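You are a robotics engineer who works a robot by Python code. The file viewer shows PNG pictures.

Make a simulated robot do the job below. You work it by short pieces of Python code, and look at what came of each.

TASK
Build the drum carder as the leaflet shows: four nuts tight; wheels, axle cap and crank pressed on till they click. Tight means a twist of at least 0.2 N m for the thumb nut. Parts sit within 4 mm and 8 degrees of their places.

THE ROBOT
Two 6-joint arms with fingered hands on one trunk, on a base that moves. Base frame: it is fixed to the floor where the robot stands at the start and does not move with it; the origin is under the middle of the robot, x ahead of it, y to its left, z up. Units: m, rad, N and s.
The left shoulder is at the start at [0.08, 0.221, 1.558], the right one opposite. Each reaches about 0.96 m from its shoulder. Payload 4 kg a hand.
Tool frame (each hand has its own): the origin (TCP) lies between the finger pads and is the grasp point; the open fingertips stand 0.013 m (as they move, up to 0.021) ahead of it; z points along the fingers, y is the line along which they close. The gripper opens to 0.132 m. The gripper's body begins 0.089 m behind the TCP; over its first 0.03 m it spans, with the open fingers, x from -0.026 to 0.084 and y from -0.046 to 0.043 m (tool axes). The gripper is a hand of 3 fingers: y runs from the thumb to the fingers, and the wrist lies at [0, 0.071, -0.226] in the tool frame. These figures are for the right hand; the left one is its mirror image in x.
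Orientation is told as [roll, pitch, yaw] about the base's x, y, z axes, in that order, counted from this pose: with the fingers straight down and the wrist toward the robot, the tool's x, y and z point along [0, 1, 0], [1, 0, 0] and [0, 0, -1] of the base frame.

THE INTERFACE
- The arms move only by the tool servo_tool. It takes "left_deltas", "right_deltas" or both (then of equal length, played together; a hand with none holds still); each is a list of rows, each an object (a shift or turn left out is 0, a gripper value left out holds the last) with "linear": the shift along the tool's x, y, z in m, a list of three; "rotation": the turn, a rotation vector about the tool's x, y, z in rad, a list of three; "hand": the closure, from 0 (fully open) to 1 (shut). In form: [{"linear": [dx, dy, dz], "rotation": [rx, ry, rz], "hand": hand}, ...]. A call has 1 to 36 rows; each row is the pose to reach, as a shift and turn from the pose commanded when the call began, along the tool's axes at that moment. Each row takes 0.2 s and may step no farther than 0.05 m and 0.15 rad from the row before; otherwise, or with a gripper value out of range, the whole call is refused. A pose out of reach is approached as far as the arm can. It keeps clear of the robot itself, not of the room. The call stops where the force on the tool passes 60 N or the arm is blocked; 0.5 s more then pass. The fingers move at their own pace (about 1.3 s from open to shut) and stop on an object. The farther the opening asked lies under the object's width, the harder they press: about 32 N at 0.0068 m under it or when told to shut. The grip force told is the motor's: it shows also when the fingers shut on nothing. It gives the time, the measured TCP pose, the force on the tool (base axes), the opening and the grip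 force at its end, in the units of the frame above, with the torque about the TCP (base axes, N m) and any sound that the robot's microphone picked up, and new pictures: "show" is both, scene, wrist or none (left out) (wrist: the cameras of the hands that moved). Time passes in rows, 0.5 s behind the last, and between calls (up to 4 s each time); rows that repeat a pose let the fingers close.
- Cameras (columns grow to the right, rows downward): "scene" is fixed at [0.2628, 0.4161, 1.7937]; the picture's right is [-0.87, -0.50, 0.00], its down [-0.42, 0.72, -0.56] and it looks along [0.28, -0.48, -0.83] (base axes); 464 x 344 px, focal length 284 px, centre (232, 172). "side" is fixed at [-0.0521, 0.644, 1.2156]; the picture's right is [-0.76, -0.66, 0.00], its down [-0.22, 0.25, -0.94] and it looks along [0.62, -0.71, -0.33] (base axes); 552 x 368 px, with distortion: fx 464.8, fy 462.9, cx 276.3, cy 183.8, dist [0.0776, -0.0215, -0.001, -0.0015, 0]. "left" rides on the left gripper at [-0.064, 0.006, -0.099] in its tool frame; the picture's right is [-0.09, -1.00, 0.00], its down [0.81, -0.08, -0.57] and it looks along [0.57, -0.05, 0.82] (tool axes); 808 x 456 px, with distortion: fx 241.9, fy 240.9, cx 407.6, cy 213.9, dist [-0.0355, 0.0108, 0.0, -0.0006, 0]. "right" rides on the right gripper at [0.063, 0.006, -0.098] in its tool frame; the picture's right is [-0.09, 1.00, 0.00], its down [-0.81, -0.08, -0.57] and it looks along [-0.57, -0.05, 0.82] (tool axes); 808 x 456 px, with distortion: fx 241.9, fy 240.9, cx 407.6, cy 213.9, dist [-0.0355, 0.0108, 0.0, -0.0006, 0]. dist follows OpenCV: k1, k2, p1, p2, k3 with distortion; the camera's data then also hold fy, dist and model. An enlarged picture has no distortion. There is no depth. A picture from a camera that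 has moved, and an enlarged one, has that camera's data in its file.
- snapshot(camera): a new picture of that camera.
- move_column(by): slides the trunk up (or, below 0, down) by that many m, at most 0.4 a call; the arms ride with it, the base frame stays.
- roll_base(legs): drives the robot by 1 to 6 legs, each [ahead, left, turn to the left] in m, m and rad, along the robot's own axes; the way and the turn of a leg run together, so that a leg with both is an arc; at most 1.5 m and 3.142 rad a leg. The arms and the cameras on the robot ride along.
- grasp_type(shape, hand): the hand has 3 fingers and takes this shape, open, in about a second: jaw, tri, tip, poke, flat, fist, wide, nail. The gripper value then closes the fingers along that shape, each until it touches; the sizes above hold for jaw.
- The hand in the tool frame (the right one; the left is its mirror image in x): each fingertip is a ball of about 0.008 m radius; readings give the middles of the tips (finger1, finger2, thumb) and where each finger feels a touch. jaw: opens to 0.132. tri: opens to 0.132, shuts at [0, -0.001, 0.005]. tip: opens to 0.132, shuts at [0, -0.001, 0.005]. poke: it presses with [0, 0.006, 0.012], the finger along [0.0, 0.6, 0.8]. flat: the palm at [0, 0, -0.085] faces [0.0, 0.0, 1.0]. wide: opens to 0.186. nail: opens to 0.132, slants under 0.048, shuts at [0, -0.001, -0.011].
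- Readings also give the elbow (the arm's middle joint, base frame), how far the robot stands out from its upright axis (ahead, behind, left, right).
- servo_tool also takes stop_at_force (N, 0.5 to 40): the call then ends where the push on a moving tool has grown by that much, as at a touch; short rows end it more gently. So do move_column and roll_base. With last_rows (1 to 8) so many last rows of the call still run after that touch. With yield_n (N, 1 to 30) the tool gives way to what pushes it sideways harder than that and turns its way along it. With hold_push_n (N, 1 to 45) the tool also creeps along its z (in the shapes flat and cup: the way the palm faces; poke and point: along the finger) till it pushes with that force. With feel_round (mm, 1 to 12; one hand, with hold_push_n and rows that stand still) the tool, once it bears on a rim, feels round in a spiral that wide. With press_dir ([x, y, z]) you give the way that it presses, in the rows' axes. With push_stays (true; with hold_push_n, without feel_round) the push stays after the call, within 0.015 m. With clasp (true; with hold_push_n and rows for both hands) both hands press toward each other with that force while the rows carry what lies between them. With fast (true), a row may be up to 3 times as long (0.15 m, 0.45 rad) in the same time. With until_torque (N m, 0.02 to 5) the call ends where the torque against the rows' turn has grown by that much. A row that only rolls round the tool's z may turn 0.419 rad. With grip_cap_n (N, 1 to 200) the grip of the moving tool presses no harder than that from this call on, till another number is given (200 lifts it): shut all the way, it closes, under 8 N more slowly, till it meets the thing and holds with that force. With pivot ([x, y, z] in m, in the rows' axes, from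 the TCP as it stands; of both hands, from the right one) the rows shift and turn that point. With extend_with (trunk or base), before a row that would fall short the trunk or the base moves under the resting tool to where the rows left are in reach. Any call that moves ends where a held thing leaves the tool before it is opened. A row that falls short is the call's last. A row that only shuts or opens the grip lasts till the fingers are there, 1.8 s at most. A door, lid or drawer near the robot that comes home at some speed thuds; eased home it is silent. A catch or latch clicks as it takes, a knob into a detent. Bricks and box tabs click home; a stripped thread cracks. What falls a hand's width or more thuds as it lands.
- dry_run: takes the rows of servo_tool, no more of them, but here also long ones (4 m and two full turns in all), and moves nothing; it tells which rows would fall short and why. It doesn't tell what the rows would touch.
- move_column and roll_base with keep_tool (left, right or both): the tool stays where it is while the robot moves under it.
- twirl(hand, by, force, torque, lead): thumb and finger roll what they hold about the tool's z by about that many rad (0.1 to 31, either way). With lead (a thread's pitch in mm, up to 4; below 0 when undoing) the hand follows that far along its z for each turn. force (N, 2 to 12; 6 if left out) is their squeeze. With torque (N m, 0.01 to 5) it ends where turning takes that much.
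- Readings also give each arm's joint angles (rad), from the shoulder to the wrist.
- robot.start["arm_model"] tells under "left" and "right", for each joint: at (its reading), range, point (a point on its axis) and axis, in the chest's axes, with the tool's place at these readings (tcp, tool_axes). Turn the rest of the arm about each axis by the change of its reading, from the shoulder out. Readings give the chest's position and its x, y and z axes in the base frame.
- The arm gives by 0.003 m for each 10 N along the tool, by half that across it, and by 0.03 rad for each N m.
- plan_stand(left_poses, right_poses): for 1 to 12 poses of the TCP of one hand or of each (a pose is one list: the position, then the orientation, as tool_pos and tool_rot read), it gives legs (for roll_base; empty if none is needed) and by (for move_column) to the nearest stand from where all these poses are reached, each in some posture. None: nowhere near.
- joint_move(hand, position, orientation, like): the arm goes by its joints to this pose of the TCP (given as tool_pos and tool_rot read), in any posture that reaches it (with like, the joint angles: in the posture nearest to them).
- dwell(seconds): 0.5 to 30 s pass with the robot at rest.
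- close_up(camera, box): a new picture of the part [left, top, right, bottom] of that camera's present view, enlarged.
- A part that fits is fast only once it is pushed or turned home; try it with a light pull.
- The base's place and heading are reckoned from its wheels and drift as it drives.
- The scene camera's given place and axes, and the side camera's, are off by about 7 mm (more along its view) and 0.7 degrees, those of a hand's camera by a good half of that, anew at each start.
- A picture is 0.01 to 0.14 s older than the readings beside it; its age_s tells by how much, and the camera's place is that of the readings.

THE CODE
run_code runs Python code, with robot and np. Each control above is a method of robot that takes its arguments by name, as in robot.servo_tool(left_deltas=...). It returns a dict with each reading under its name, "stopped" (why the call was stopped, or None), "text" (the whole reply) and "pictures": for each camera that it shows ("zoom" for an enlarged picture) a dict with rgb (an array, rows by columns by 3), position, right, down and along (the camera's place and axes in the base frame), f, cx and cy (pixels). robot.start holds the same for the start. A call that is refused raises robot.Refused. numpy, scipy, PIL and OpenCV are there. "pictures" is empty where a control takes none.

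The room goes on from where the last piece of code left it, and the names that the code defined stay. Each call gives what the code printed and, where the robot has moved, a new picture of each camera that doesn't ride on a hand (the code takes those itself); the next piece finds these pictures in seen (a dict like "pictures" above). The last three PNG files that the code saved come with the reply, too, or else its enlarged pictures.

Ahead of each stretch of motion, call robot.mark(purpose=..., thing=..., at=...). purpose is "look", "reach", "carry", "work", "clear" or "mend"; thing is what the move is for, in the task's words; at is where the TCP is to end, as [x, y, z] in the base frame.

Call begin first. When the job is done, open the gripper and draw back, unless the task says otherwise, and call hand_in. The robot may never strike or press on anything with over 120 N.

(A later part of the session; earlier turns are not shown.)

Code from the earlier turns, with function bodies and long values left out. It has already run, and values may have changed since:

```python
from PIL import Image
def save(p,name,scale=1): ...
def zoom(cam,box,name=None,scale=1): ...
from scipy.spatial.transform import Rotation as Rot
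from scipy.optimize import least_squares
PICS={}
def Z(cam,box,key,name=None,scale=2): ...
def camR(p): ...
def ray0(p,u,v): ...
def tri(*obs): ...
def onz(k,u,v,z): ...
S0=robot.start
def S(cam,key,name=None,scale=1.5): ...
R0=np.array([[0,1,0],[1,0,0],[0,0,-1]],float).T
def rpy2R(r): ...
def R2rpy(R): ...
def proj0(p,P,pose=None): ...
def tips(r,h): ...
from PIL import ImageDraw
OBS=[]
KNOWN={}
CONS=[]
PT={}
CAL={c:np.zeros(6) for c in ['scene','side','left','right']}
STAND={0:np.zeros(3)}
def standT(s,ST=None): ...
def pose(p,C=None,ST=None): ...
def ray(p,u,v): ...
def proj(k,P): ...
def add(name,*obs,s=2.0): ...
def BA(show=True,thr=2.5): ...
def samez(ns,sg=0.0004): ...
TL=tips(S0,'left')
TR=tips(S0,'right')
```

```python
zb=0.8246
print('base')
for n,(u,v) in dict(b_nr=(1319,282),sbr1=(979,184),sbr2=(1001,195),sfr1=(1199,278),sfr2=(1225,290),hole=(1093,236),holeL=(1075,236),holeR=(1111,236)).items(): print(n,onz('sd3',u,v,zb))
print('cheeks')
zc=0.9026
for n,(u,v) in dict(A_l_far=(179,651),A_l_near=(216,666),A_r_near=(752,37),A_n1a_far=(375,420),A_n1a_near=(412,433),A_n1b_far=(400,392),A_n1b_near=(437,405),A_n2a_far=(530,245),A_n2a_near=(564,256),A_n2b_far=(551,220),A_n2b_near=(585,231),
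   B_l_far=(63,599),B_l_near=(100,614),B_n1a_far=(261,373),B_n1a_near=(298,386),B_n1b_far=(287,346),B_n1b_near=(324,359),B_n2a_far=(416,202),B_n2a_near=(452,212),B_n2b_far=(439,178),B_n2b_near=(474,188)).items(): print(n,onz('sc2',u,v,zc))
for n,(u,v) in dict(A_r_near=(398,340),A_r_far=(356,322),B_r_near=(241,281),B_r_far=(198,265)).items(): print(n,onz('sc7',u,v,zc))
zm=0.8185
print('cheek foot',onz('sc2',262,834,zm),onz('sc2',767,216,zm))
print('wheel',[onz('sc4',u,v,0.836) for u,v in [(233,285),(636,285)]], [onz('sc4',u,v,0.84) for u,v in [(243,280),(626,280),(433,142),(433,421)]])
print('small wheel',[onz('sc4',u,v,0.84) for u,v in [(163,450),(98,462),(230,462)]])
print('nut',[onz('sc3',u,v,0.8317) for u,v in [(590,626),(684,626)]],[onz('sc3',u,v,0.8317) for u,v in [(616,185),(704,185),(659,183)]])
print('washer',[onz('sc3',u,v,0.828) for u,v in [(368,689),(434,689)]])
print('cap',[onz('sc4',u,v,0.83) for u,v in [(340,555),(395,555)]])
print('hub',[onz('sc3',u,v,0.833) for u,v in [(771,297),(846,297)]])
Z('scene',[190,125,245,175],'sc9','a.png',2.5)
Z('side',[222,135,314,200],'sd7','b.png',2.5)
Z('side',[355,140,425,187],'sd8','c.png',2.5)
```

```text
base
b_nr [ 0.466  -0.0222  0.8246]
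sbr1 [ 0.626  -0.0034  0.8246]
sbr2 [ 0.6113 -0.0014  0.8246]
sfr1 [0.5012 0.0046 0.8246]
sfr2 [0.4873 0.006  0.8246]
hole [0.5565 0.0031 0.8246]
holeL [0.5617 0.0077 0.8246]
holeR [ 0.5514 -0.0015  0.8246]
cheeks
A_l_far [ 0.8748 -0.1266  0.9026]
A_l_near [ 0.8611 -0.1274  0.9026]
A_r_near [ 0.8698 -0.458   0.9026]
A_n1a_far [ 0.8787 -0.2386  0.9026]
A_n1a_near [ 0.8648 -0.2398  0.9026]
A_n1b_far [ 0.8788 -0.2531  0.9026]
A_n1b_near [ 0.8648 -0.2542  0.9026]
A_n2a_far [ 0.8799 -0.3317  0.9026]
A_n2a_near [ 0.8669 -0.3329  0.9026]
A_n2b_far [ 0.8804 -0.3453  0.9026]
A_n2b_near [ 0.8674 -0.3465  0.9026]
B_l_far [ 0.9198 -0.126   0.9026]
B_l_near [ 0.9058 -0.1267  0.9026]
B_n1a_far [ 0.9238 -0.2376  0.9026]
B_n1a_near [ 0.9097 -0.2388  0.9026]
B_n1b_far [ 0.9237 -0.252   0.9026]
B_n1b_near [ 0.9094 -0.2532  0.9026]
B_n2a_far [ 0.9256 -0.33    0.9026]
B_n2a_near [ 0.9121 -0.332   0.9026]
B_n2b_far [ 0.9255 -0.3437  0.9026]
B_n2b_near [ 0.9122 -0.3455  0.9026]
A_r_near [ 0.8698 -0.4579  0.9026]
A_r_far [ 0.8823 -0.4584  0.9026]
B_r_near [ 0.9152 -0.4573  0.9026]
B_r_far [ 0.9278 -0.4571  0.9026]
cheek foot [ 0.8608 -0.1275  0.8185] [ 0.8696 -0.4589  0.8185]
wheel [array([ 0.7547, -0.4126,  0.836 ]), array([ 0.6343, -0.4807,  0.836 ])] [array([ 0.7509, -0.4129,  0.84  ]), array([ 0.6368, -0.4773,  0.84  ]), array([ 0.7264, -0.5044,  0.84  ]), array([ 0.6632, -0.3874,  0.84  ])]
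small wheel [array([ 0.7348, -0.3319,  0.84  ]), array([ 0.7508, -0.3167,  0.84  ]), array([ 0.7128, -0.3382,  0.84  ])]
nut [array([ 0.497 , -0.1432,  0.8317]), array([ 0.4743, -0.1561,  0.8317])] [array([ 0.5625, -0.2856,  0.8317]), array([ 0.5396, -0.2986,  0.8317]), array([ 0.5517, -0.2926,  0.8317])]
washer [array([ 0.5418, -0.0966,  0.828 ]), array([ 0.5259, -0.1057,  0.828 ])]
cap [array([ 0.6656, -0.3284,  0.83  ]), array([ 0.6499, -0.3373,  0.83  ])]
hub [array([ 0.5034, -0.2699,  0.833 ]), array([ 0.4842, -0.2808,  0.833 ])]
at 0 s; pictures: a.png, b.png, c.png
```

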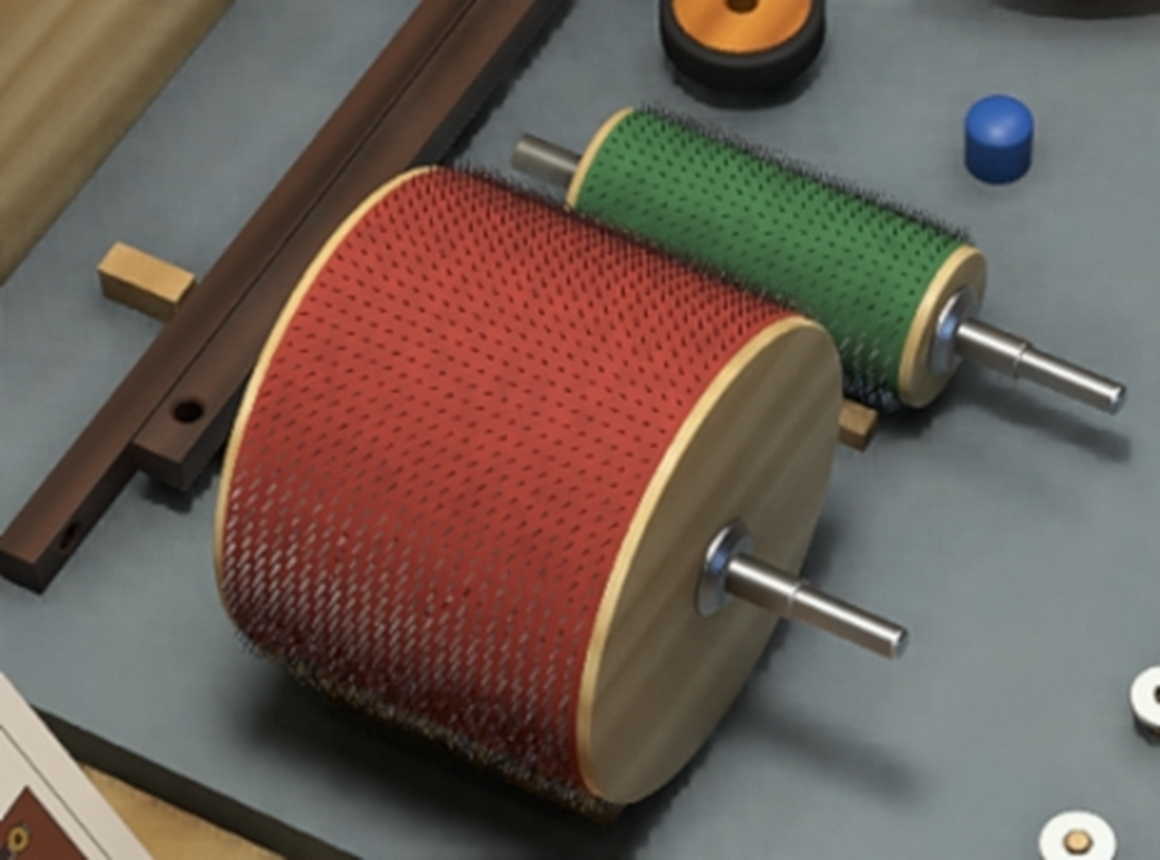

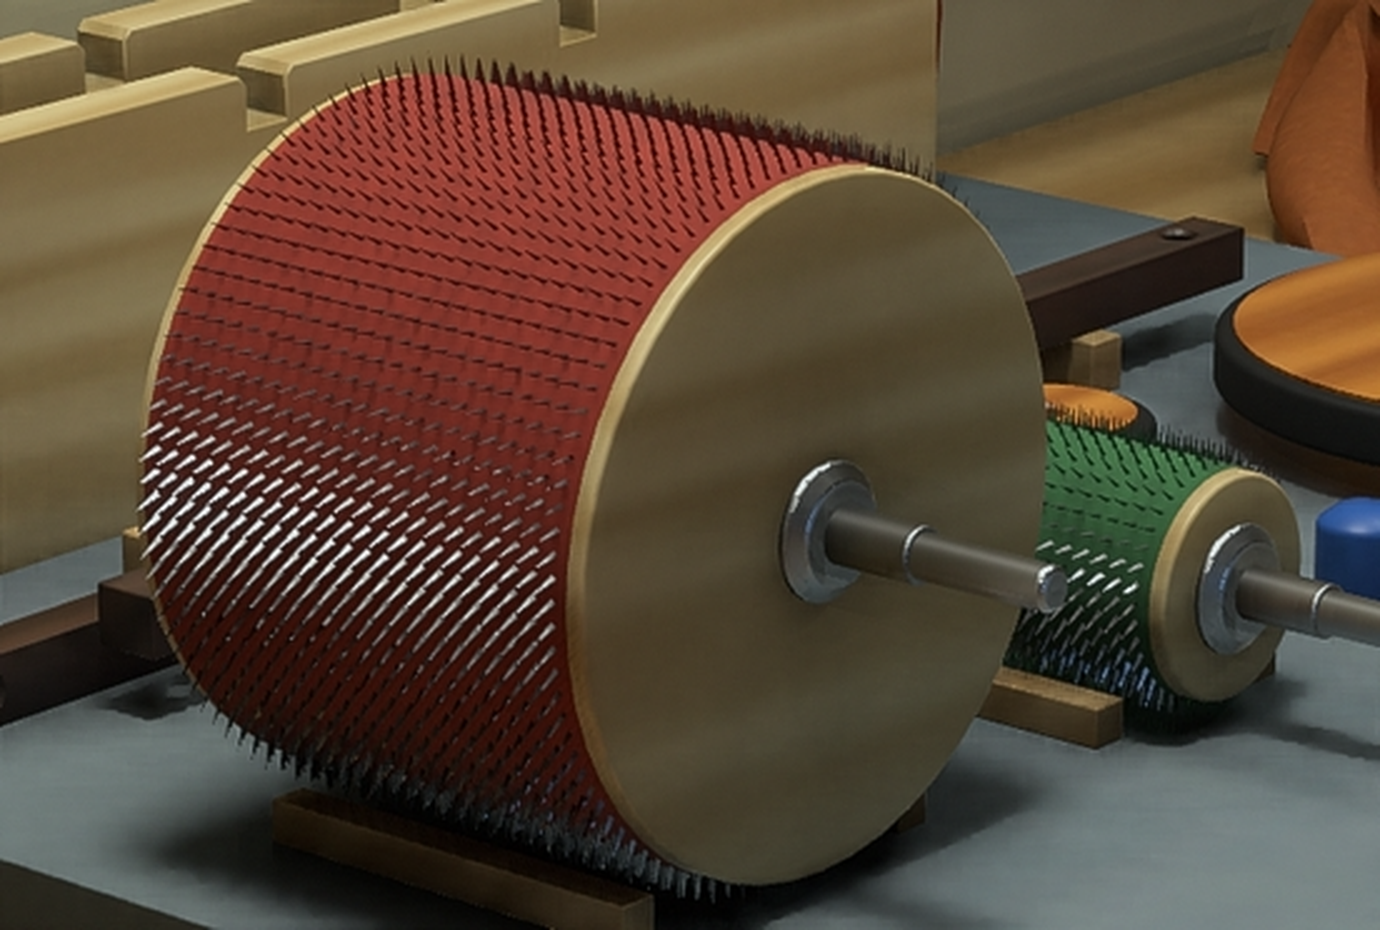

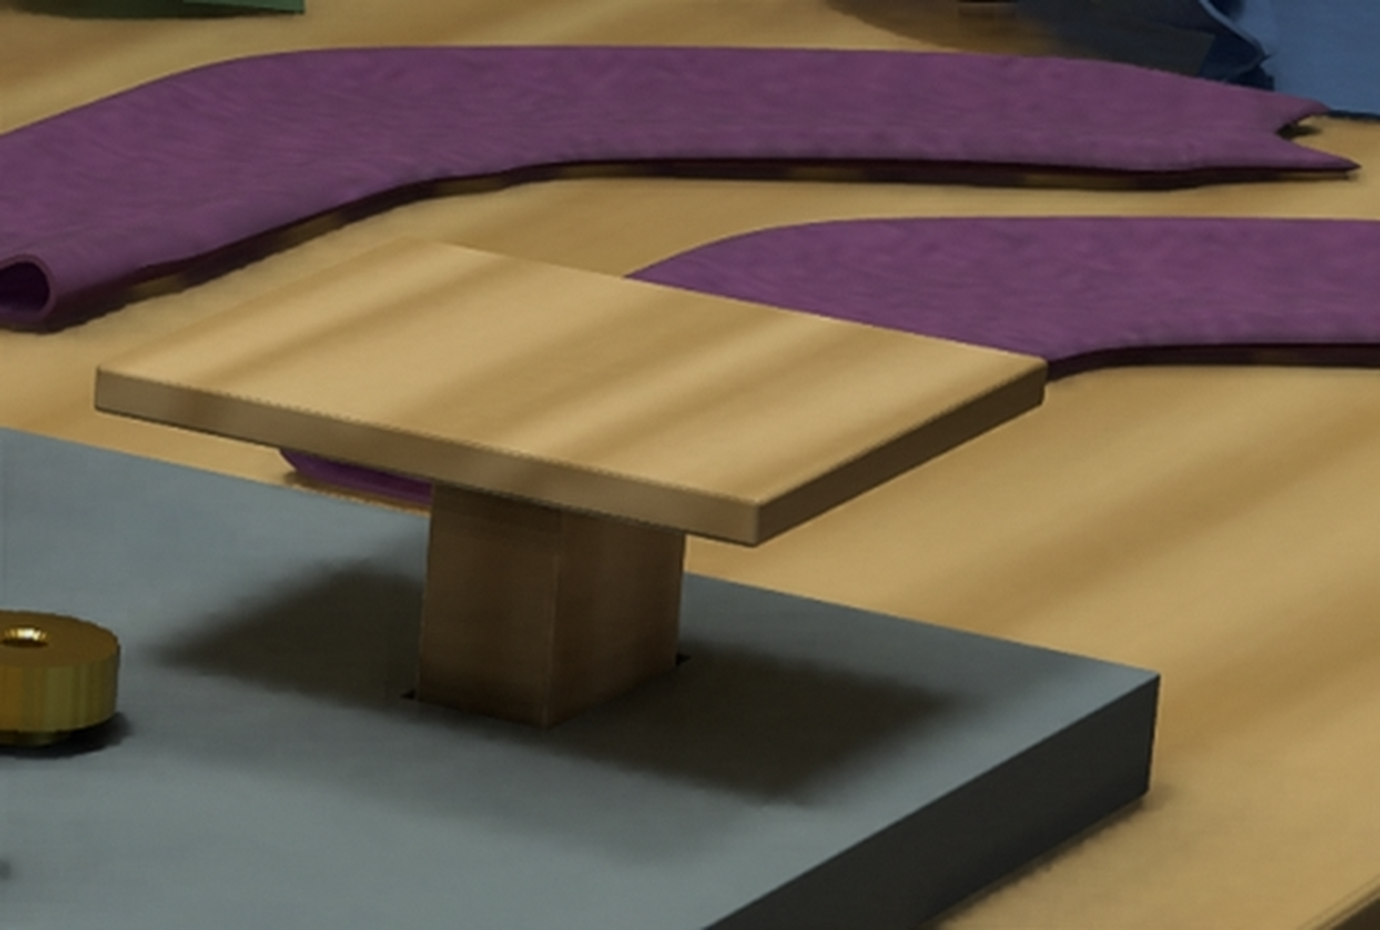

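```python
def onplane(k,u,v,P0,n):
    o,d=ray(PICS[k] if isinstance(k,str) else k,u,v); n=np.asarray(n,float); return o+d*((np.asarray(P0)-o)@n)/(d@n)
am=np.radians(1.67); MX=np.array([np.cos(am),np.sin(am),0]); MY=np.array([-np.sin(am),np.cos(am),0]); EZ=np.array([0,0,1.])
print('post',[onz('sd8',u,v,zm) for u,v in [(416,699),(551,729),(675,668)]])
print('tray edge bottom',onplane('sd8',756,545,PT['tray_nearleft'],MX), onplane('sd8',1147,795,PT['mat_front_right'],MX))
print('big axle root',tri(('sd7',843,535),('sc9',736,569)),'step',tri(('sd7',917,555),('sc9',796,596)),'tip',tri(('sd7',1052,590),('sc9',899,643)))
print('small axle root',tri(('sd7',1255,595),('sc9',966,336)),'step',tri(('sd7',1326,611),('sc9',1020,361)),'tip',tri(('sd2',342,370),('sc9',1118,399)))
print('small back',onz('sc9',520,152,0.8441))
print('rail2',onz('sc6',384,457,0.8425),onz('sc6',322,491,0.8425),onz('sc6',376,515,0.8425),onz('sc7',659,622,0.8425),onz('sc7',706,639,0.8425))
print('rail2 corner',tri(('sd4',621,313),('sc6',322,491)),tri(('sd4',622,396),('sc6',329,523)))
print('rail1 corner',tri(('sd4',380,446),('sc6',215,626)),tri(('sd4',383,543),('sc6',221,659)),tri(('sd4',329,423),('sc6',167,606)),'hole',tri(('sd4',467,465),('sc6',253,596)))
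print('rail1 far',onz('sc7',526,720,0.8325),onz('sc7',565,736,0.8325))
print('brush top',tri(('sd1',800,118),('sc7',345,224)),tri(('sd1',801,48),('sc7',337,122)))
S('side','sdF',scale=1); S('scene','scF',scale=1)
print('leaflet',tri(('sdF',221,210),('scF',200,180)),tri(('sdF',38,282),('scF',134,274)),tri(('sdF',165,88),('scF',152,124)))
print('shelf',tri(('sdF',277,32),('scF',199,12)),tri(('sdF',381,32),('scF',256,29)))
AM=S0['arm_model']
def hat(a): return np.array([[0,-a[2],a[1]],[a[2],0,-a[0]],[-a[1],a[0],0]])
JI=[0,1,3,4,5,6]
ARM={}
for h in AM:
    m=AM[h]; ax=[np.array(m['axis'][i])/np.linalg.norm(m['axis'][i]) for i in JI]
    Rt=np.array(m['tool_axes']).T; U,_,Vt=np.linalg.svd(Rt)
    ARM[h]=dict(ax=ax,K=[hat(a) for a in ax],pt=[np.array(m['point'][i]) for i in JI],q0=np.array([m['at'][i] for i in JI]),lo=np.array([m['range'][i][0] for i in JI]),hi=np.array([m['range'][i][1] for i in JI]),tcp=np.array(m['tcp']),Rt=U@Vt)
def fk(h,q,full=False):
    a=ARM[h]; R=np.eye(3); t=np.zeros(3); A=[];P=[]
    for i in range(6):
        A.append(R@a['ax'][i]); P.append(R@a['pt'][i]+t)
        d=q[i]-a['q0'][i]; K=a['K'][i]; Ri=np.eye(3)+np.sin(d)*K+(1-np.cos(d))*K@K
        t=R@(a['pt'][i]-Ri@a['pt'][i])+t; R=R@Ri
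    p=R@a['tcp']+t; Rt=R@a['Rt']
    return (p,Rt,np.array(A),np.array(P)) if full else (p,Rt)
def ik(h,p,R,q,lim=True,it=60):
    a=ARM[h]; q=np.array(q,float)
    for _ in range(it):
        pc,Rc,A,P=fk(h,q,True); e=np.r_[p-pc,0.3*Rot.from_matrix(R@Rc.T).as_rotvec()]
        if np.linalg.norm(e)<1e-5: break
        J=np.vstack([np.cross(A,pc-P).T,0.3*A.T]); dq=J.T@np.linalg.solve(J@J.T+1e-5*np.eye(6),e)
        q=q+dq*min(1,0.4/np.abs(dq).max())
        if lim: q=np.clip(q,a['lo'],a['hi'])
    return q,np.linalg.norm(e)
def margin(h,q): a=ARM[h]; return np.minimum(q-a['lo'],a['hi']-q)
def iks(h,p,R,n=14,seed=0):
    rs=np.random.RandomState(seed); out=[]; a=ARM[h]
    for i in range(n):
        q,e=ik(h,p,R,a['lo']+(a['hi']-a['lo'])*rs.rand(6))
        if e<1e-3 and not any(np.abs(q-o).max()<0.05 for o in out): out.append(q)
    return out
for h in ARM:
    Rc=np.array(S0['chest axes']).T
    p,R=fk(h,np.array(S0[h+'_joint angles'])[JI]); print(h,Rc@p+S0['chest position'],S0[h+'_tool_pos'],R2rpy(Rc@R))
```

```text
post [array([ 0.5398, -0.452 ,  0.8185]), array([ 0.5192, -0.4528,  0.8185]), array([ 0.5197, -0.4887,  0.8185])]
tray edge bottom [ 0.4809 -0.432   0.8578] [ 0.4689 -0.5344  0.7997]
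big axle root (array([ 0.625 , -0.1447,  0.8825]), [0.2, 0.2]) step (array([ 0.6091, -0.1449,  0.8825]), [0.3, 0.3]) tip (array([ 0.5817, -0.1454,  0.8824]), [0.1, 0.1])
small axle root (array([ 0.6272, -0.2595,  0.8432]), [0.0, 0.0]) step (array([ 0.6113, -0.2589,  0.8439]), [0.3, 0.3]) tip (array([ 0.5845, -0.2598,  0.8444]), [0.0, 0.0])
small back [ 0.7556 -0.2552  0.8441]
rail2 [ 0.7829 -0.1444  0.8425] [ 0.7895 -0.1297  0.8425] [ 0.7753 -0.13    0.8425] [ 0.7979 -0.4595  0.8425] [ 0.7846 -0.4601  0.8425]
rail2 corner (array([ 0.7904, -0.1307,  0.8407]), [0.0, 0.0]) (array([ 0.7903, -0.1304,  0.8294]), [0.1, 0.1])
rail1 corner (array([ 0.7953, -0.0933,  0.831 ]), [0.4, 0.4]) (array([ 0.7963, -0.0939,  0.8173]), [0.3, 0.3]) (array([ 0.8068, -0.0933,  0.8313]), [0.8, 0.8]) hole (array([ 0.7962, -0.1082,  0.8243]), [0.0, 0.0])
rail1 far [ 0.8148 -0.4222  0.8325] [ 0.8034 -0.4222  0.8325]
brush top (array([ 0.9089, -0.4947,  0.8961]), [0.1, 0.1]) (array([ 0.9087, -0.4947,  0.927 ]), [0.0, 0.0])
leaflet (array([ 0.7004, -0.0388,  0.7999]), [8.2, 8.2]) (array([0.6797, 0.3831, 0.809 ]), [3.0, 3.0]) (array([ 0.8545, -0.0205,  1.0684]), [8.8, 8.8])
shelf (array([ 0.9856, -0.5475,  1.1812]), [0.7, 0.7]) (array([ 0.6871, -0.5843,  1.1794]), [47.6, 47.6])
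left [0.5975 0.2211 0.9447] [0.5997, 0.2194, 0.9424] [-0.0015 -0.0051 -0.0016]
right [ 0.2981 -0.5836  0.9438] [0.3019, -0.5858, 0.9413] [-0.001  -0.0021 -0.0014]
at 0 s; pictures: none, as the robot has not moved
```

```python
print('shelf',onz('scF',256,29,1.18),onz('scF',199,12,1.18),onz('scF',283,0,1.18))
print('table edge',[onz('scF',u,v,0.80) for u,v in [(208,329),(335,47),(76,246)]])
print('leaflet foot',onz('sd3',905,163,0.80),onz('l1',186,524,0.80),onz('sc5',215,631,0.80),onz('sc5',621,38,0.80))
def Rz(a): return Rot.from_euler('z',a).as_matrix()
def Ry(a): return Rot.from_euler('y',a).as_matrix()
def Rx(a): return Rot.from_euler('x',a).as_matrix()
def down(yaw_deg): return Rz(np.radians(yaw_deg))@R0
def tochest(st,p,R):
    Rc=Rz(st[2]); return Rc.T@(np.asarray(p)-np.array([st[0],st[1],st[3]])),Rc.T@R
import time; t0=time.time()
poses=dict(tray=([.531,-.474,.861],181.7),cheekB=([.917,-.291,.885],181.7),cheekA=([.873,-.293,.885],181.7),drum=([.68,-.144,.915],181.7),rail=([.787,-.295,.838],181.7),
  trayP=([.572,.286,.87],176.85),backP=([.627,.164,.89],176.85),frontP=([.504,.17,.89],176.85),drumP=([.563,.12,.93],176.85))
for st in [(0.10,-0.15,0,1.35),(0.10,-0.05,0,1.35),(0.10,0.05,0,1.35)]:
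    print(st)
    for n,(p,y) in poses.items():
        for dy in (0,180):
            pc,Rc=tochest(st,p,down(y-dy)); s=iks('right',pc,Rc,n=8)
            print('  ',n,round(y-dy),[list(q.round(2)) for q in s])
print(time.time()-t0)
```

```text
shelf [ 0.7234 -0.5507  1.18  ] [ 0.9873 -0.5487  1.18  ] [ 0.725  -0.8066  1.18  ]
table edge [array([0.3753, 0.3925, 0.8   ]), array([ 0.515, -1.208,  0.8  ]), array([0.9286, 0.409 , 0.8   ])]
leaflet foot [ 0.7096 -0.0386  0.8   ] [0.684 0.387 0.8  ] [0.6865 0.3822 0.8   ] [ 0.7064 -0.0345  0.8   ]
(0.1, -0.15, 0, 1.35)
   tray 182 [[np.float64(0.36), np.float64(-0.16), np.float64(2.17), np.float64(0.25), np.float64(-1.36), np.float64(2.78)]]
   tray 2 []
   cheekB 182 []
   cheekB 2 []
   cheekA 182 []
   cheekA 2 []
   drum 182 [[np.float64(-0.48), np.float64(0.36), np.float64(1.7), np.float64(-0.28), np.float64(-1.42), np.float64(-2.74)], [np.float64(-0.48), np.float64(0.36), np.float64(1.7), np.float64(2.86), np.float64(1.42), np.float64(0.4)]]
   drum 2 []
   rail 182 []
   rail 2 []
   trayP 177 []
   trayP -3 []
   backP 177 [[np.float64(-0.96), np.float64(0.89), np.float64(0.71), np.float64(-0.61), np.float64(-1.24), np.float64(-2.04)], [np.float64(-0.96), np.float64(0.89), np.float64(0.71), np.float64(2.53), np.float64(1.24), np.float64(1.11)]]
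   backP -3 []
   frontP 177 [[np.float64(-1.13), np.float64(0.66), np.float64(1.14), np.float64(-0.64), np.float64(-1.5), np.float64(-2.01)], [np.float64(-1.13), np.float64(0.66), np.float64(1.14), np.float64(2.5), np.float64(1.5), np.float64(1.13)]]
   frontP -3 [[np.float64(-0.93), np.float64(0.95), np.float64(0.6), np.float64(-2.53), np.float64(1.91), np.float64(-2.06)], [np.float64(-0.93), np.float64(0.95), np.float64(0.6), np.float64(0.61), np.float64(-1.91), np.float64(1.09)]]
   drumP 177 [[np.float64(-1.0), np.float64(0.63), np.float64(1.3), np.float64(-0.59), np.float64(-1.54), np.float64(-2.19)], [np.float64(-1.0), np.float64(0.63), np.float64(1.3), np.float64(2.55), np.float64(1.54), np.float64(0.95)]]
   drumP -3 []
(0.1, -0.05, 0, 1.35)
   tray 182 [[np.float64(0.63), np.float64(-0.03), np.float64(2.04), np.float64(0.41), np.float64(-1.44), np.float64(2.55)], [np.float64(0.63), np.float64(-0.03), np.float64(2.04), np.float64(-2.73), np.float64(1.44), np.float64(-0.59)]]
   tray 2 []
   cheekB 182 []
   cheekB 2 []
   cheekA 182 []
   cheekA 2 []
   drum 182 [[np.float64(-0.28), np.float64(0.27), np.float64(1.83), np.float64(-0.16), np.float64(-1.42), np.float64(-2.93)]]
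   drum 2 []
   rail 182 []
   rail 2 []
   trayP 177 [[np.float64(-1.04), np.float64(0.84), np.float64(0.74), np.float64(-0.64), np.float64(-1.29), np.float64(-1.95)], [np.float64(-1.04), np.float64(0.84), np.float64(0.74), np.float64(2.5), np.float64(1.29), np.float64(1.19)]]
   trayP -3 []
   backP 177 [[np.float64(-0.86), np.float64(0.59), np.float64(1.25), np.float64(-0.54), np.float64(-1.4), np.float64(-2.26)], [np.float64(-0.86), np.float64(0.59), np.float64(1.25), np.float64(2.6), np.float64(1.4), np.float64(0.88)]]
   backP -3 [[np.float64(-0.69), np.float64(1.02), np.float64(0.46), np.float64(-2.64), np.float64(1.98), np.float64(-2.32)], [np.float64(-0.69), np.float64(1.02), np.float64(0.46), np.float64(0.5), np.float64(-1.98), np.float64(0.83)]]
   frontP 177 [[np.float64(-1.05), np.float64(0.4), np.float64(1.56), np.float64(-0.61), np.float64(-1.59), np.float64(-2.17)], [np.float64(-1.05), np.float64(0.4), np.float64(1.56), np.float64(2.53), np.float64(1.59), np.float64(0.97)]]
   frontP -3 []
   drumP 177 [[np.float64(-0.89), np.float64(0.42), np.float64(1.66), np.float64(-0.55), np.float64(-1.61), np.float64(-2.35)], [np.float64(-0.89), np.float64(0.42), np.float64(1.66), np.float64(2.59), np.float64(1.61), np.float64(0.79)]]
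   drumP -3 []
(0.1, 0.05, 0, 1.35)
   tray 182 [[np.float64(0.82), np.float64(0.14), np.float64(1.84), np.float64(0.51), np.float64(-1.49), np.float64(2.38)], [np.float64(0.82), np.float64(0.14), np.float64(1.84), np.float64(-2.64), np.float64(1.49), np.float64(-0.77)]]
   tray 2 []
   cheekB 182 []
   cheekB 2 []
   cheekA 182 [[np.float64(0.2), np.float64(0.79), np.float64(0.87), np.float64(0.17), np.float64(-0.99), np.float64(2.87)]]
   cheekA 2 []
   drum 182 []
   drum 2 []
   rail 182 [[np.float64(0.23), np.float64(0.49), np.float64(1.26), np.float64(0.19), np.float64(-1.08), np.float64(2.85)]]
   rail 2 []
   trayP 177 [[np.float64(-0.96), np.float64(0.53), np.float64(1.29), np.float64(-0.58), np.float64(-1.43), np.float64(-2.17)], [np.float64(-0.96), np.float64(0.53), np.float64(1.29), np.float64(2.56), np.float64(1.43), np.float64(0.98)]]
   trayP -3 []
   backP 177 [[np.float64(-0.73), np.float64(0.39), np.float64(1.58), np.float64(-0.47), np.float64(-1.45), np.float64(-2.43)], [np.float64(-0.73), np.float64(0.39), np.float64(1.58), np.float64(2.67), np.float64(1.45), np.float64(0.71)]]
   backP -3 []
   frontP 177 [[np.float64(-0.93), np.float64(0.19), np.float64(1.86), np.float64(-0.56), np.float64(-1.61), np.float64(-2.31)], [np.float64(-0.93), np.float64(0.19), np.float64(1.86), np.float64(2.58), np.float64(1.61), np.float64(0.83)]]
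   frontP -3 []
   drumP 177 [[np.float64(-0.75), np.float64(0.24), np.float64(1.92), np.float64(-0.48), np.float64(-1.63), np.float64(-2.5)], [np.float64(-0.75), np.float64(0.24), np.float64(1.92), np.float64(2.66), np.float64(1.63), np.float64(0.64)]]
   drumP -3 []
5.135459899902344
at 0 s; pictures: none, as the robot has not moved
```

```python
Z('scene',[170,160,400,344],'sc10','a.png',2.5)
Z('side',[150,120,552,368],'sd9','b.png',2.5)
Z('scene',[180,0,464,200],'sc11','c.png',2.5)
```

```text
at 0 s; pictures: a.png, b.png, c.png
```

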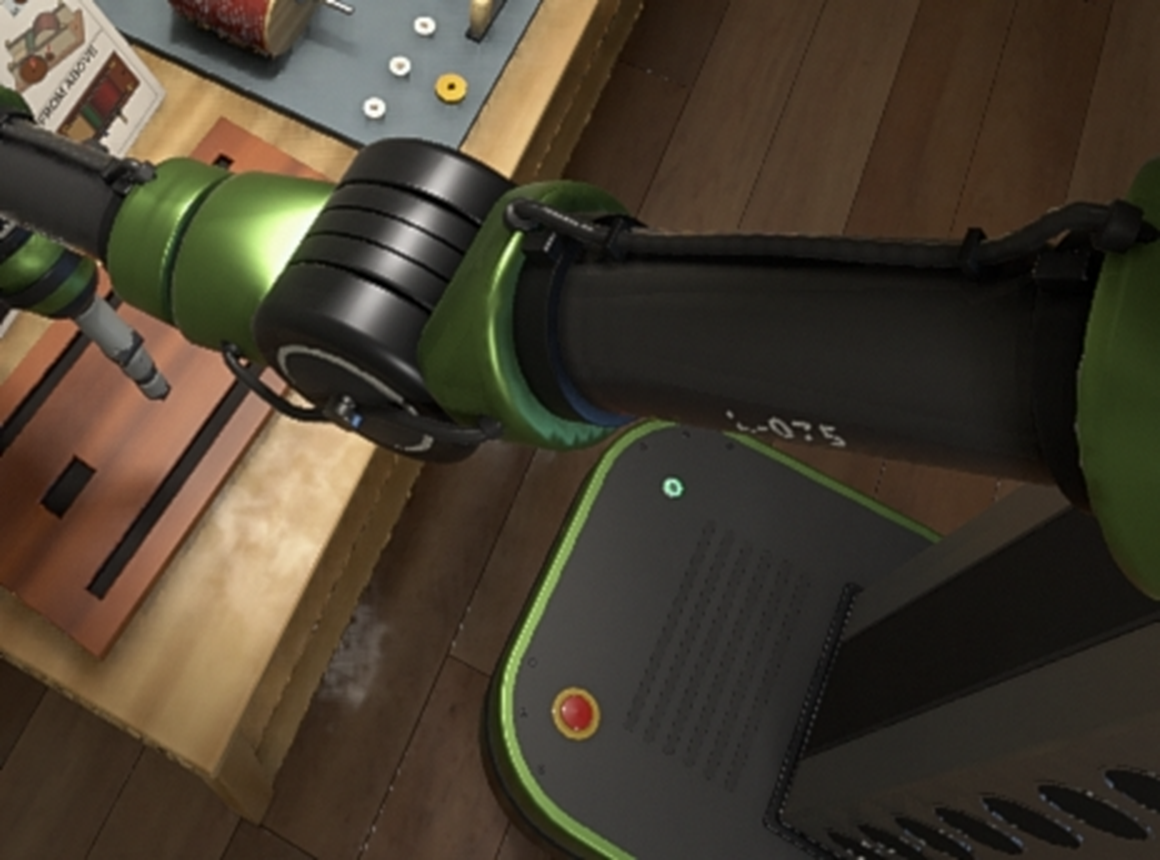

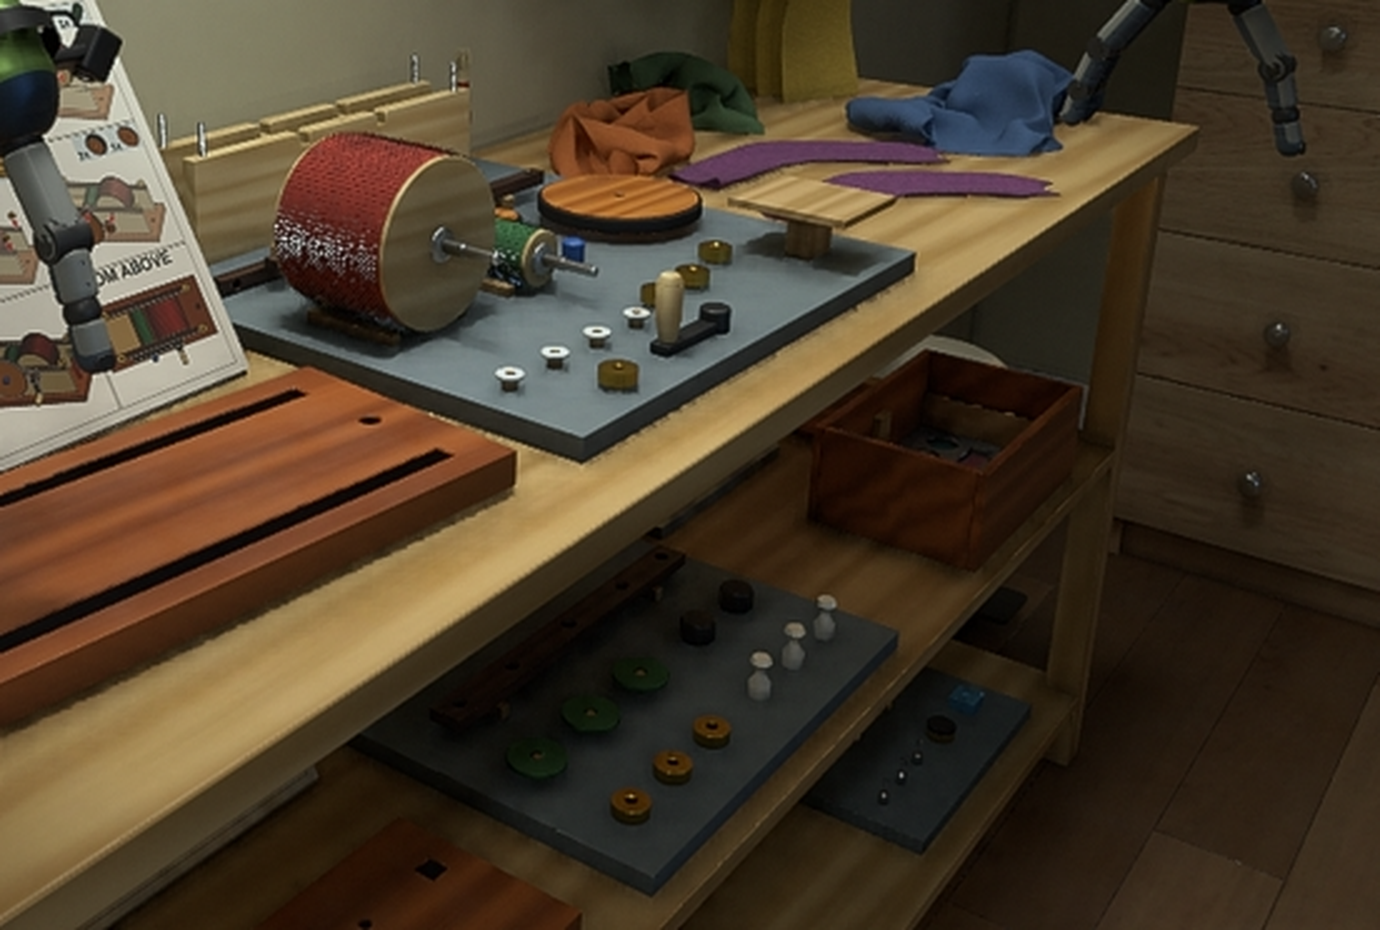

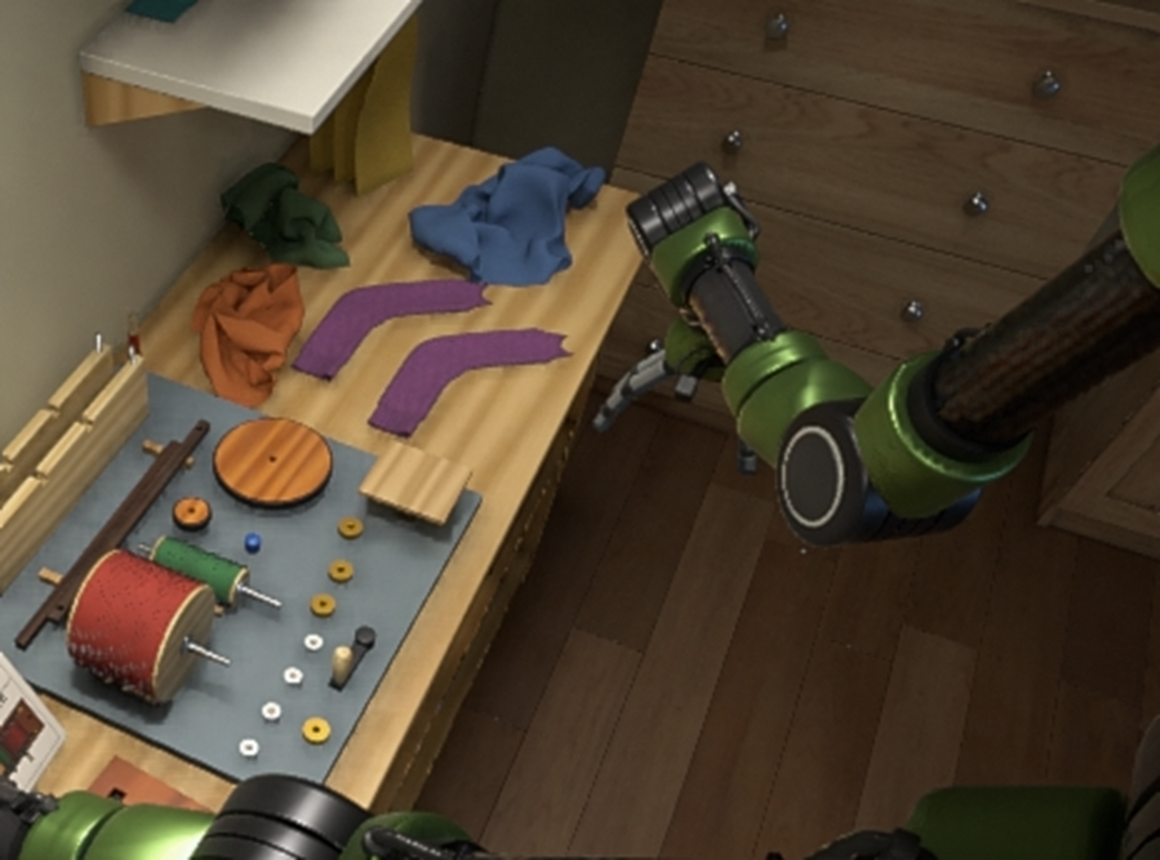

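```python
for z in (0.2,0.25,0.3,0.35):
    print(z,[onz('sc10',u,v,z)[:2] for u,v in [(505,670),(595,470),(660,420),(850,490),(497,740),(530,815),(605,858)]])
print('edge',[onz('sc10',u,v,0.8) for u,v in [(212,777),(378,448),(604,0)]],onz('sd9',1199,127,0.8),onz('sc11',372,805,0.8),onz('sc11',620,305,.8))
print('leg foot',onz('sc10',262,822,0),onz('sd9',1068,768,0))
print('shelf',onz('sc11',313,120,1.18),onz('sc11',80,55,1.18),onz('sc11',418,0,1.18))
print('floor things',onz('sc11',1038,525,0),onz('sc11',1160,556,0),onz('sc11',590,385,0))
```

```text
0.2 [array([0.2344, 0.1217]), array([ 0.2375, -0.129 ]), array([ 0.1936, -0.2239]), array([-0.0324, -0.2569]), array([0.2116, 0.1882]), array([0.1509, 0.234 ]), array([0.0678, 0.2304])]
0.25 [array([0.2353, 0.1311]), array([ 0.2383, -0.1118]), array([ 0.1958, -0.2037]), array([-0.0231, -0.2356]), array([0.2133, 0.1954]), array([0.1545, 0.2398]), array([0.0739, 0.2363])]
0.3 [array([0.2363, 0.1404]), array([ 0.2391, -0.0946]), array([ 0.198 , -0.1835]), array([-0.0138, -0.2144]), array([0.2149, 0.2027]), array([0.158 , 0.2456]), array([0.0801, 0.2422])]
0.35 [array([0.2372, 0.1497]), array([ 0.24  , -0.0774]), array([ 0.2002, -0.1633]), array([-0.0045, -0.1932]), array([0.2165, 0.2099]), array([0.1616, 0.2514]), array([0.0862, 0.2482])]
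edge [array([0.3846, 0.3889, 0.8   ]), array([0.3951, 0.1433, 0.8   ]), array([ 0.4149, -0.3227,  0.8   ])] [ 0.461  -1.2047  0.8   ] [ 0.4077 -0.1186  0.8   ] [ 0.449  -0.9576  0.8   ]
leg foot [0.4058 0.3741 0.    ] [ 0.4753 -1.1458  0.    ]
shelf [ 0.7214 -0.5505  1.18  ] [ 0.9805 -0.5412  1.18  ] [ 0.729  -0.8065  1.18  ]
floor things [-0.3757 -1.8125 -0.    ] [-0.5999 -1.8442  0.    ] [ 0.5639 -1.7648  0.    ]
at 0 s; pictures: none, as the robot has not moved
```

```python
def tilt(R,ax,deg): return Rot.from_rotvec(np.asarray(ax,float)*np.radians(deg)).as_matrix()@R
HOR=tilt(down(90),[0,1,0],-90)
RP=dict(cheekB=([.917,-.291,.885],down(181.7)),cheekBu=([.917,-.291,.99],down(181.7)),cheekA=([.873,-.293,.885],down(181.7)),drum=([.68,-.144,.915],down(181.7)),rail=([.787,-.21,.838],down(181.7)),
  backP=([.627,.164,.89],down(176.85)),frontP=([.504,.17,.89],down(176.85)),frontPu=([.504,.17,1.0],down(176.85)),drumP=([.563,.12,.93],down(176.85)),
  railPb=([.632,.255,.915],down(176.85)),railPf=([.509,.26,.915],down(176.85)),
  sdrum=([.68,-.258,.844],tilt(down(91.7),[1,0,0],28)),sdrumP=([.568,.213,.903],tilt(down(86.85),[1,0,0],28)),
  brush=([.909,-.495,.875],tilt(down(90),[0,1,0],-35)),brushP=([.5565,.003,.88],tilt(down(150),[np.sin(1.05),-np.cos(1.05),0],35)))
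LP=dict(tray=([.531,-.475,.861],down(91.7)),trayP=([.572,.286,.87],down(86.85)),w4=([.534,-.10,.83],down(110)),nut1=([.575,-.405,.828],down(110)),
  s1=([.635,.314,.93],down(120)),s2=([.512,.32,.93],down(120)),s3=([.618,.013,.93],down(120)),s4=([.495,.02,.93],down(120)),
  bw=([.695,-.446,.835],down(120)),sw=([.735,-.332,.835],down(120)),cap=([.658,-.333,.828],down(110)),
  bwP=([.46,.22,.903],HOR),swP=([.455,.125,.903],HOR),crankP=([.43,.125,.903],HOR))
def ev(h,st,PP,verbose=False):
    worst=9;q=np.array([0,.5,1.3,-.8 if h=='right' else -.8,-1.4,-1.8])
    for n,(p,R) in PP.items():
        pc,Rc=tochest(st,p,R); sh=ARM[h]['pt'][1]; w=pc+Rc@np.array([0,.071,-.226])
        az=np.arctan2(w[1]-sh[1],w[0]-sh[0]); best=None
        for s5,s7 in [(-.8,-1.8),(.8,1.8),(-1.6,-.5),(1.6,.5)]:
            q,e=ik(h,pc,Rc,[az*(1 if h=='left' else -1),.4,1.4,s5,-1.4,s7],it=30)
            m=margin(h,q).min() if e<1e-3 else -e*5
            if best is None or m>best[0]: best=(m,q)
            if m>0: break
        worst=min(worst,best[0])
        if verbose: print('  ',h,n,round(best[0],2),best[1].round(2),'d',round(np.linalg.norm(w-sh),3))
    return worst
st=(0.09,-0.24,np.radians(25),1.25)
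ev('right',st,RP,True);ev('left',st,LP,True)
```

```text
right cheekB 0.01 [ 0.25  0.73  1.28 -0.11 -1.32 -2.99] d 0.621
   right cheekBu -0.02 [ 0.25  0.87  1.36 -0.1  -1.53 -3.  ] d 0.606
   right cheekA 0.01 [ 0.24  0.62  1.49 -0.11 -1.42 -2.99] d 0.579
   right drum 0.25 [-0.19  0.39  1.99 -0.38 -1.76 -2.73] d 0.456
   right rail 0.18 [ 0.04  0.42  1.67 -0.23 -1.44 -2.82] d 0.537
   right backP 0.45 [-0.65  0.88  1.01 -0.62 -1.56 -2.1 ] d 0.664
   right frontP 0.25 [-0.83  0.75  1.27 -0.68 -1.76 -2.04] d 0.623
   right frontPu 0.08 [-0.83  0.89  1.34 -0.72 -1.93 -2.19] d 0.609
   right drumP 0.2 [-0.71  0.73  1.44 -0.66 -1.81 -2.22] d 0.59
   right railPb -0.13 [-0.7   1.21  0.43 -0.63 -1.39 -1.93] d 0.742
   right railPf 0.44 [-0.86  1.11  0.64 -0.68 -1.57 -1.85] d 0.705
   right sdrum -0.44 [ 0.19  0.29  1.94 -0.27 -2.01 -1.52] d 0.472
   right sdrumP -0.2 [-0.63  0.93  0.98 -0.08 -2.01 -0.5 ] d 0.669
   right brush 0.56 [ 0.47  0.48  1.57 -0.68 -1.45 -1.51] d 0.561
   right brushP 0.38 [-0.64  0.13  2.11 -0.71 -1.63 -1.59] d 0.421
   left tray 0.56 [-1.15  0.73  1.21  0.5  -1.45  2.38] d 0.632
   left trayP -0.51 [ 0.19  0.8   1.14  0.72 -2.01  1.27] d 0.646
   left w4 0.23 [-0.5   0.27  1.87  0.65 -1.78  2.24] d 0.486
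   left nut1 0.46 [-1.04  0.64  1.28  0.4  -1.34  2.55] d 0.62
   left s1 0.08 [ 0.18  0.94  1.01  0.75 -1.93  1.76] d 0.664
   left s2 -0.33 [ 0.32  0.69  1.52  0.87 -2.01  1.87] d 0.574
   left s3 0.1 [-0.28  0.59  1.69  0.69 -1.9   2.3 ] d 0.532
   left s4 -0.13 [-0.22  0.34  2.13  0.78 -2.01  2.4 ] d 0.415
   left bw -0.06 [-1.    1.12  0.39  0.37 -0.91  2.53] d 0.729
   left sw 0.48 [-0.83  1.06  0.51  0.47 -1.03  2.36] d 0.713
   left cap 0.65 [-0.87  0.75  1.07  0.49 -1.33  2.35] d 0.655
   left bwP 0.26 [ 0.62 -0.1   1.87  1.6  -1.75  0.2 ] d 0.488
   left swP 0.42 [ 0.45 -0.32  2.06  1.57 -1.59  0.17] d 0.434
   left crankP 0.34 [ 0.53 -0.37  2.09  1.58 -1.67  0.16] d 0.425
at 0 s; pictures: none, as the robot has not moved
```

```python
def ev1(h,st,p,R):
    pc,Rc=tochest(st,p,R); sh=ARM[h]['pt'][1]; w=pc+Rc@np.array([0,.071,-.226])
    d=np.linalg.norm(w-sh)
    if d>0.722: return -1,None,d
    az=np.arctan2(w[1]-sh[1],w[0]-sh[0])
    for s5,s7 in ([(-.8,-1.8),(-1.6,-.5),(.8,1.8)] if h=='right' else [(.8,1.8),(1.6,.5),(-.8,-1.8)]):
        q,e=ik(h,pc,Rc,[az*(1 if h=='left' else -1),.4,1.4,s5,-1.4,s7],it=25)
        if e<1e-3: return margin(h,q).min(),q,d
    return -1,None,d
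def scan(st3,RP,LP,zs=np.arange(1.2,1.59,0.04)):
    print(st3,'z',zs.round(2))
    for h,PP in (('right',RP),('left',LP)):
        for n,(p,R) in PP.items():
            print('  %-6s %-9s'%(h,n),' '.join(('%4.2f'%m if m>0 else '  - ') for m in [ev1(h,(st3[0],st3[1],np.radians(st3[2]),z),p,R)[0] for z in zs]))
RP['sdrum']=([.68,-.258,.844],tilt(down(91.7),[1,0,0],35)); RP['sdrumP']=([.568,.213,.903],tilt(down(86.85),[1,0,0],35))
LP['trayP2']=([.572,.286,.87],down(176.85)); LP['tray2']=([.531,-.475,.861],down(181.7))
for k in ['s1','s2','s3','s4']: LP[k]=(LP[k][0],down(150))
scan((0.09,-0.25,20),RP,LP)
scan((0.08,-0.15,15),RP,LP)
```

```text
(0.09, -0.25, 20) z [1.2  1.24 1.28 1.32 1.36 1.4  1.44 1.48 1.52 1.56]
  right  cheekB    0.03 0.04 0.06 0.07 0.09 0.11 0.15   -    -    - 
  right  cheekBu   0.01 0.02 0.03 0.04 0.05 0.06 0.08 0.10 0.12 0.17
  right  cheekA    0.03 0.04 0.05 0.07 0.08 0.10 0.13 0.16 0.23   - 
  right  drum      0.16 0.25 0.33 0.37 0.41 0.45 0.49 0.54 0.59 0.66
  right  rail      0.18 0.21 0.23 0.26 0.29 0.33 0.38 0.44 0.54   - 
  right  backP     0.45 0.52 0.60 0.55 0.18   -    -    -    -    - 
  right  frontP    0.23 0.29 0.36 0.44 0.53 0.63 0.46   -    -    - 
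  right  frontPu   0.09 0.13 0.19 0.24 0.31 0.38 0.46 0.55 0.65 0.35
  right  drumP     0.18 0.24 0.30 0.38 0.45 0.54 0.63 0.74 0.51   - 
  right  railPb      -    -    -    -    -    -    -    -    -    - 
  right  railPf      -    -    -    -    -    -    -    -    -    - 
  right  sdrum       -    -    -  0.02 0.13 0.24 0.36 0.48 0.60 0.75
  right  sdrumP      -  0.01 0.10 0.21 0.33 0.40   -    -    -    - 
  right  brush     0.46 0.53 0.61 0.68 0.77 0.85 0.94 0.79 0.49   - 
  right  brushP    0.29 0.37 0.46 0.55 0.63 0.72 0.80 0.89 0.97 1.05
  left   tray      0.42 0.50 0.58 0.67 0.73 0.80 0.79 0.54   -    - 
  left   trayP       -    -    -    -    -  0.03 0.16   -    -    - 
  left   w4        0.09 0.18 0.27 0.36 0.45 0.54 0.63 0.73 0.83 0.93
  left   nut1      0.39 0.42 0.46 0.50 0.55 0.61 0.69 0.54   -    - 
  left   s1        0.19 0.25 0.32 0.39 0.47 0.55 0.64 0.75 0.53   - 
  left   s2          -  0.02 0.09 0.16 0.24 0.32 0.40 0.49 0.58 0.68
  left   s3        0.13 0.22 0.31 0.38 0.42 0.46 0.51 0.56 0.61 0.67
  left   s4          -  0.05 0.16 0.27 0.38 0.48 0.53 0.59 0.64 0.70
  left   bw        0.38 0.42 0.38   -    -    -    -    -    -    - 
  left   sw        0.52 0.57 0.62 0.46   -    -    -    -    -    - 
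  left   cap       0.52 0.61 0.66 0.71 0.78 0.71 0.41   -    -    - 
  left   bwP       0.20 0.19 0.19 0.19 0.19 0.20 0.21 0.22 0.25   - 
  left   swP       0.34 0.34 0.33 0.33 0.33 0.34 0.34 0.35 0.36 0.37
  left   crankP    0.26 0.25 0.25 0.25 0.25 0.25 0.26 0.27 0.29 0.31
  left   trayP2    0.32 0.40 0.45 0.49 0.53 0.58 0.64 0.70 0.79 0.72
  left   tray2     0.39 0.46 0.55 0.63 0.63 0.30 0.34 0.42   -    - 
(0.08, -0.15, 15) z [1.2  1.24 1.28 1.32 1.36 1.4  1.44 1.48 1.52 1.56]
  right  cheekB      -    -    -    -    -    -    -    -    -    - 
  right  cheekBu     -    -    -    -    -    -    -    -    -    - 
  right  cheekA      -    -    -    -    -    -    -    -    -    - 
  right  drum      0.12 0.15 0.18 0.21 0.23 0.27 0.30 0.33 0.37 0.42
  right  rail      0.04 0.06 0.07 0.09 0.11 0.13 0.15 0.19 0.25 0.18
  right  backP     0.33 0.40 0.48 0.56 0.65 0.74 0.69 0.40   -    - 
  right  frontP    0.14 0.21 0.28 0.35 0.44 0.52 0.61 0.71 0.74 0.38
  right  frontPu     -  0.03 0.09 0.15 0.22 0.30 0.37 0.46 0.54 0.64
  right  drumP     0.11 0.17 0.25 0.32 0.40 0.49 0.57 0.67 0.77 0.86
  right  railPb    0.50 0.57 0.52 0.32   -    -    -    -    -    - 
  right  railPf    0.25 0.31 0.38 0.45 0.54 0.63 0.46   -    -    - 
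  right  sdrum       -    -    -  0.05 0.16 0.27 0.39 0.51 0.64 0.79
  right  sdrumP      -    -    -  0.02 0.12 0.23 0.36 0.51 0.27   - 
  right  brush     0.59 0.67 0.74 0.83 0.91 0.94 0.77 0.48   -    - 
  right  brushP    0.30 0.35 0.42 0.49 0.58 0.68 0.79 0.91 1.05 1.12
  left   tray      0.52 0.55 0.60 0.66 0.56   -    -    -    -    - 
  left   trayP       -    -    -    -    -    -  0.06 0.17 0.30 0.16
  left   w4        0.20 0.29 0.39 0.48 0.58 0.68 0.77 0.87 0.98 0.98
  left   nut1      0.31 0.34 0.37 0.42 0.47 0.51   -    -    -    - 
  left   s1        0.13 0.20 0.27 0.35 0.43 0.52 0.60 0.70 0.80 0.86
  left   s2          -    -  0.07 0.16 0.24 0.33 0.42 0.51 0.60 0.70
  left   s3        0.13 0.16 0.18 0.21 0.24 0.27 0.31 0.34 0.38 0.43
  left   s4          -  0.09 0.14 0.18 0.21 0.24 0.28 0.32 0.35 0.40
  left   bw          -    -    -    -    -    -    -    -    -    - 
  left   sw        0.46   -    -    -    -    -    -    -    -    - 
  left   cap       0.49 0.53 0.57 0.64 0.50   -    -    -    -    - 
  left   bwP       0.33 0.33 0.33 0.33 0.33 0.33 0.33 0.34 0.35 0.36
  left   swP       0.20 0.32 0.44 0.57 0.60 0.60 0.59 0.58 0.57 0.55
  left   crankP    0.18 0.29 0.41 0.50 0.50 0.50 0.50 0.49 0.49 0.48
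  left   trayP2    0.22 0.25 0.29 0.32 0.36 0.40 0.44 0.49 0.55 0.63
  left   tray2     0.53 0.60 0.61 0.35   -    -    -    -    -    -
at 0 s; pictures: none, as the robot has not moved
```

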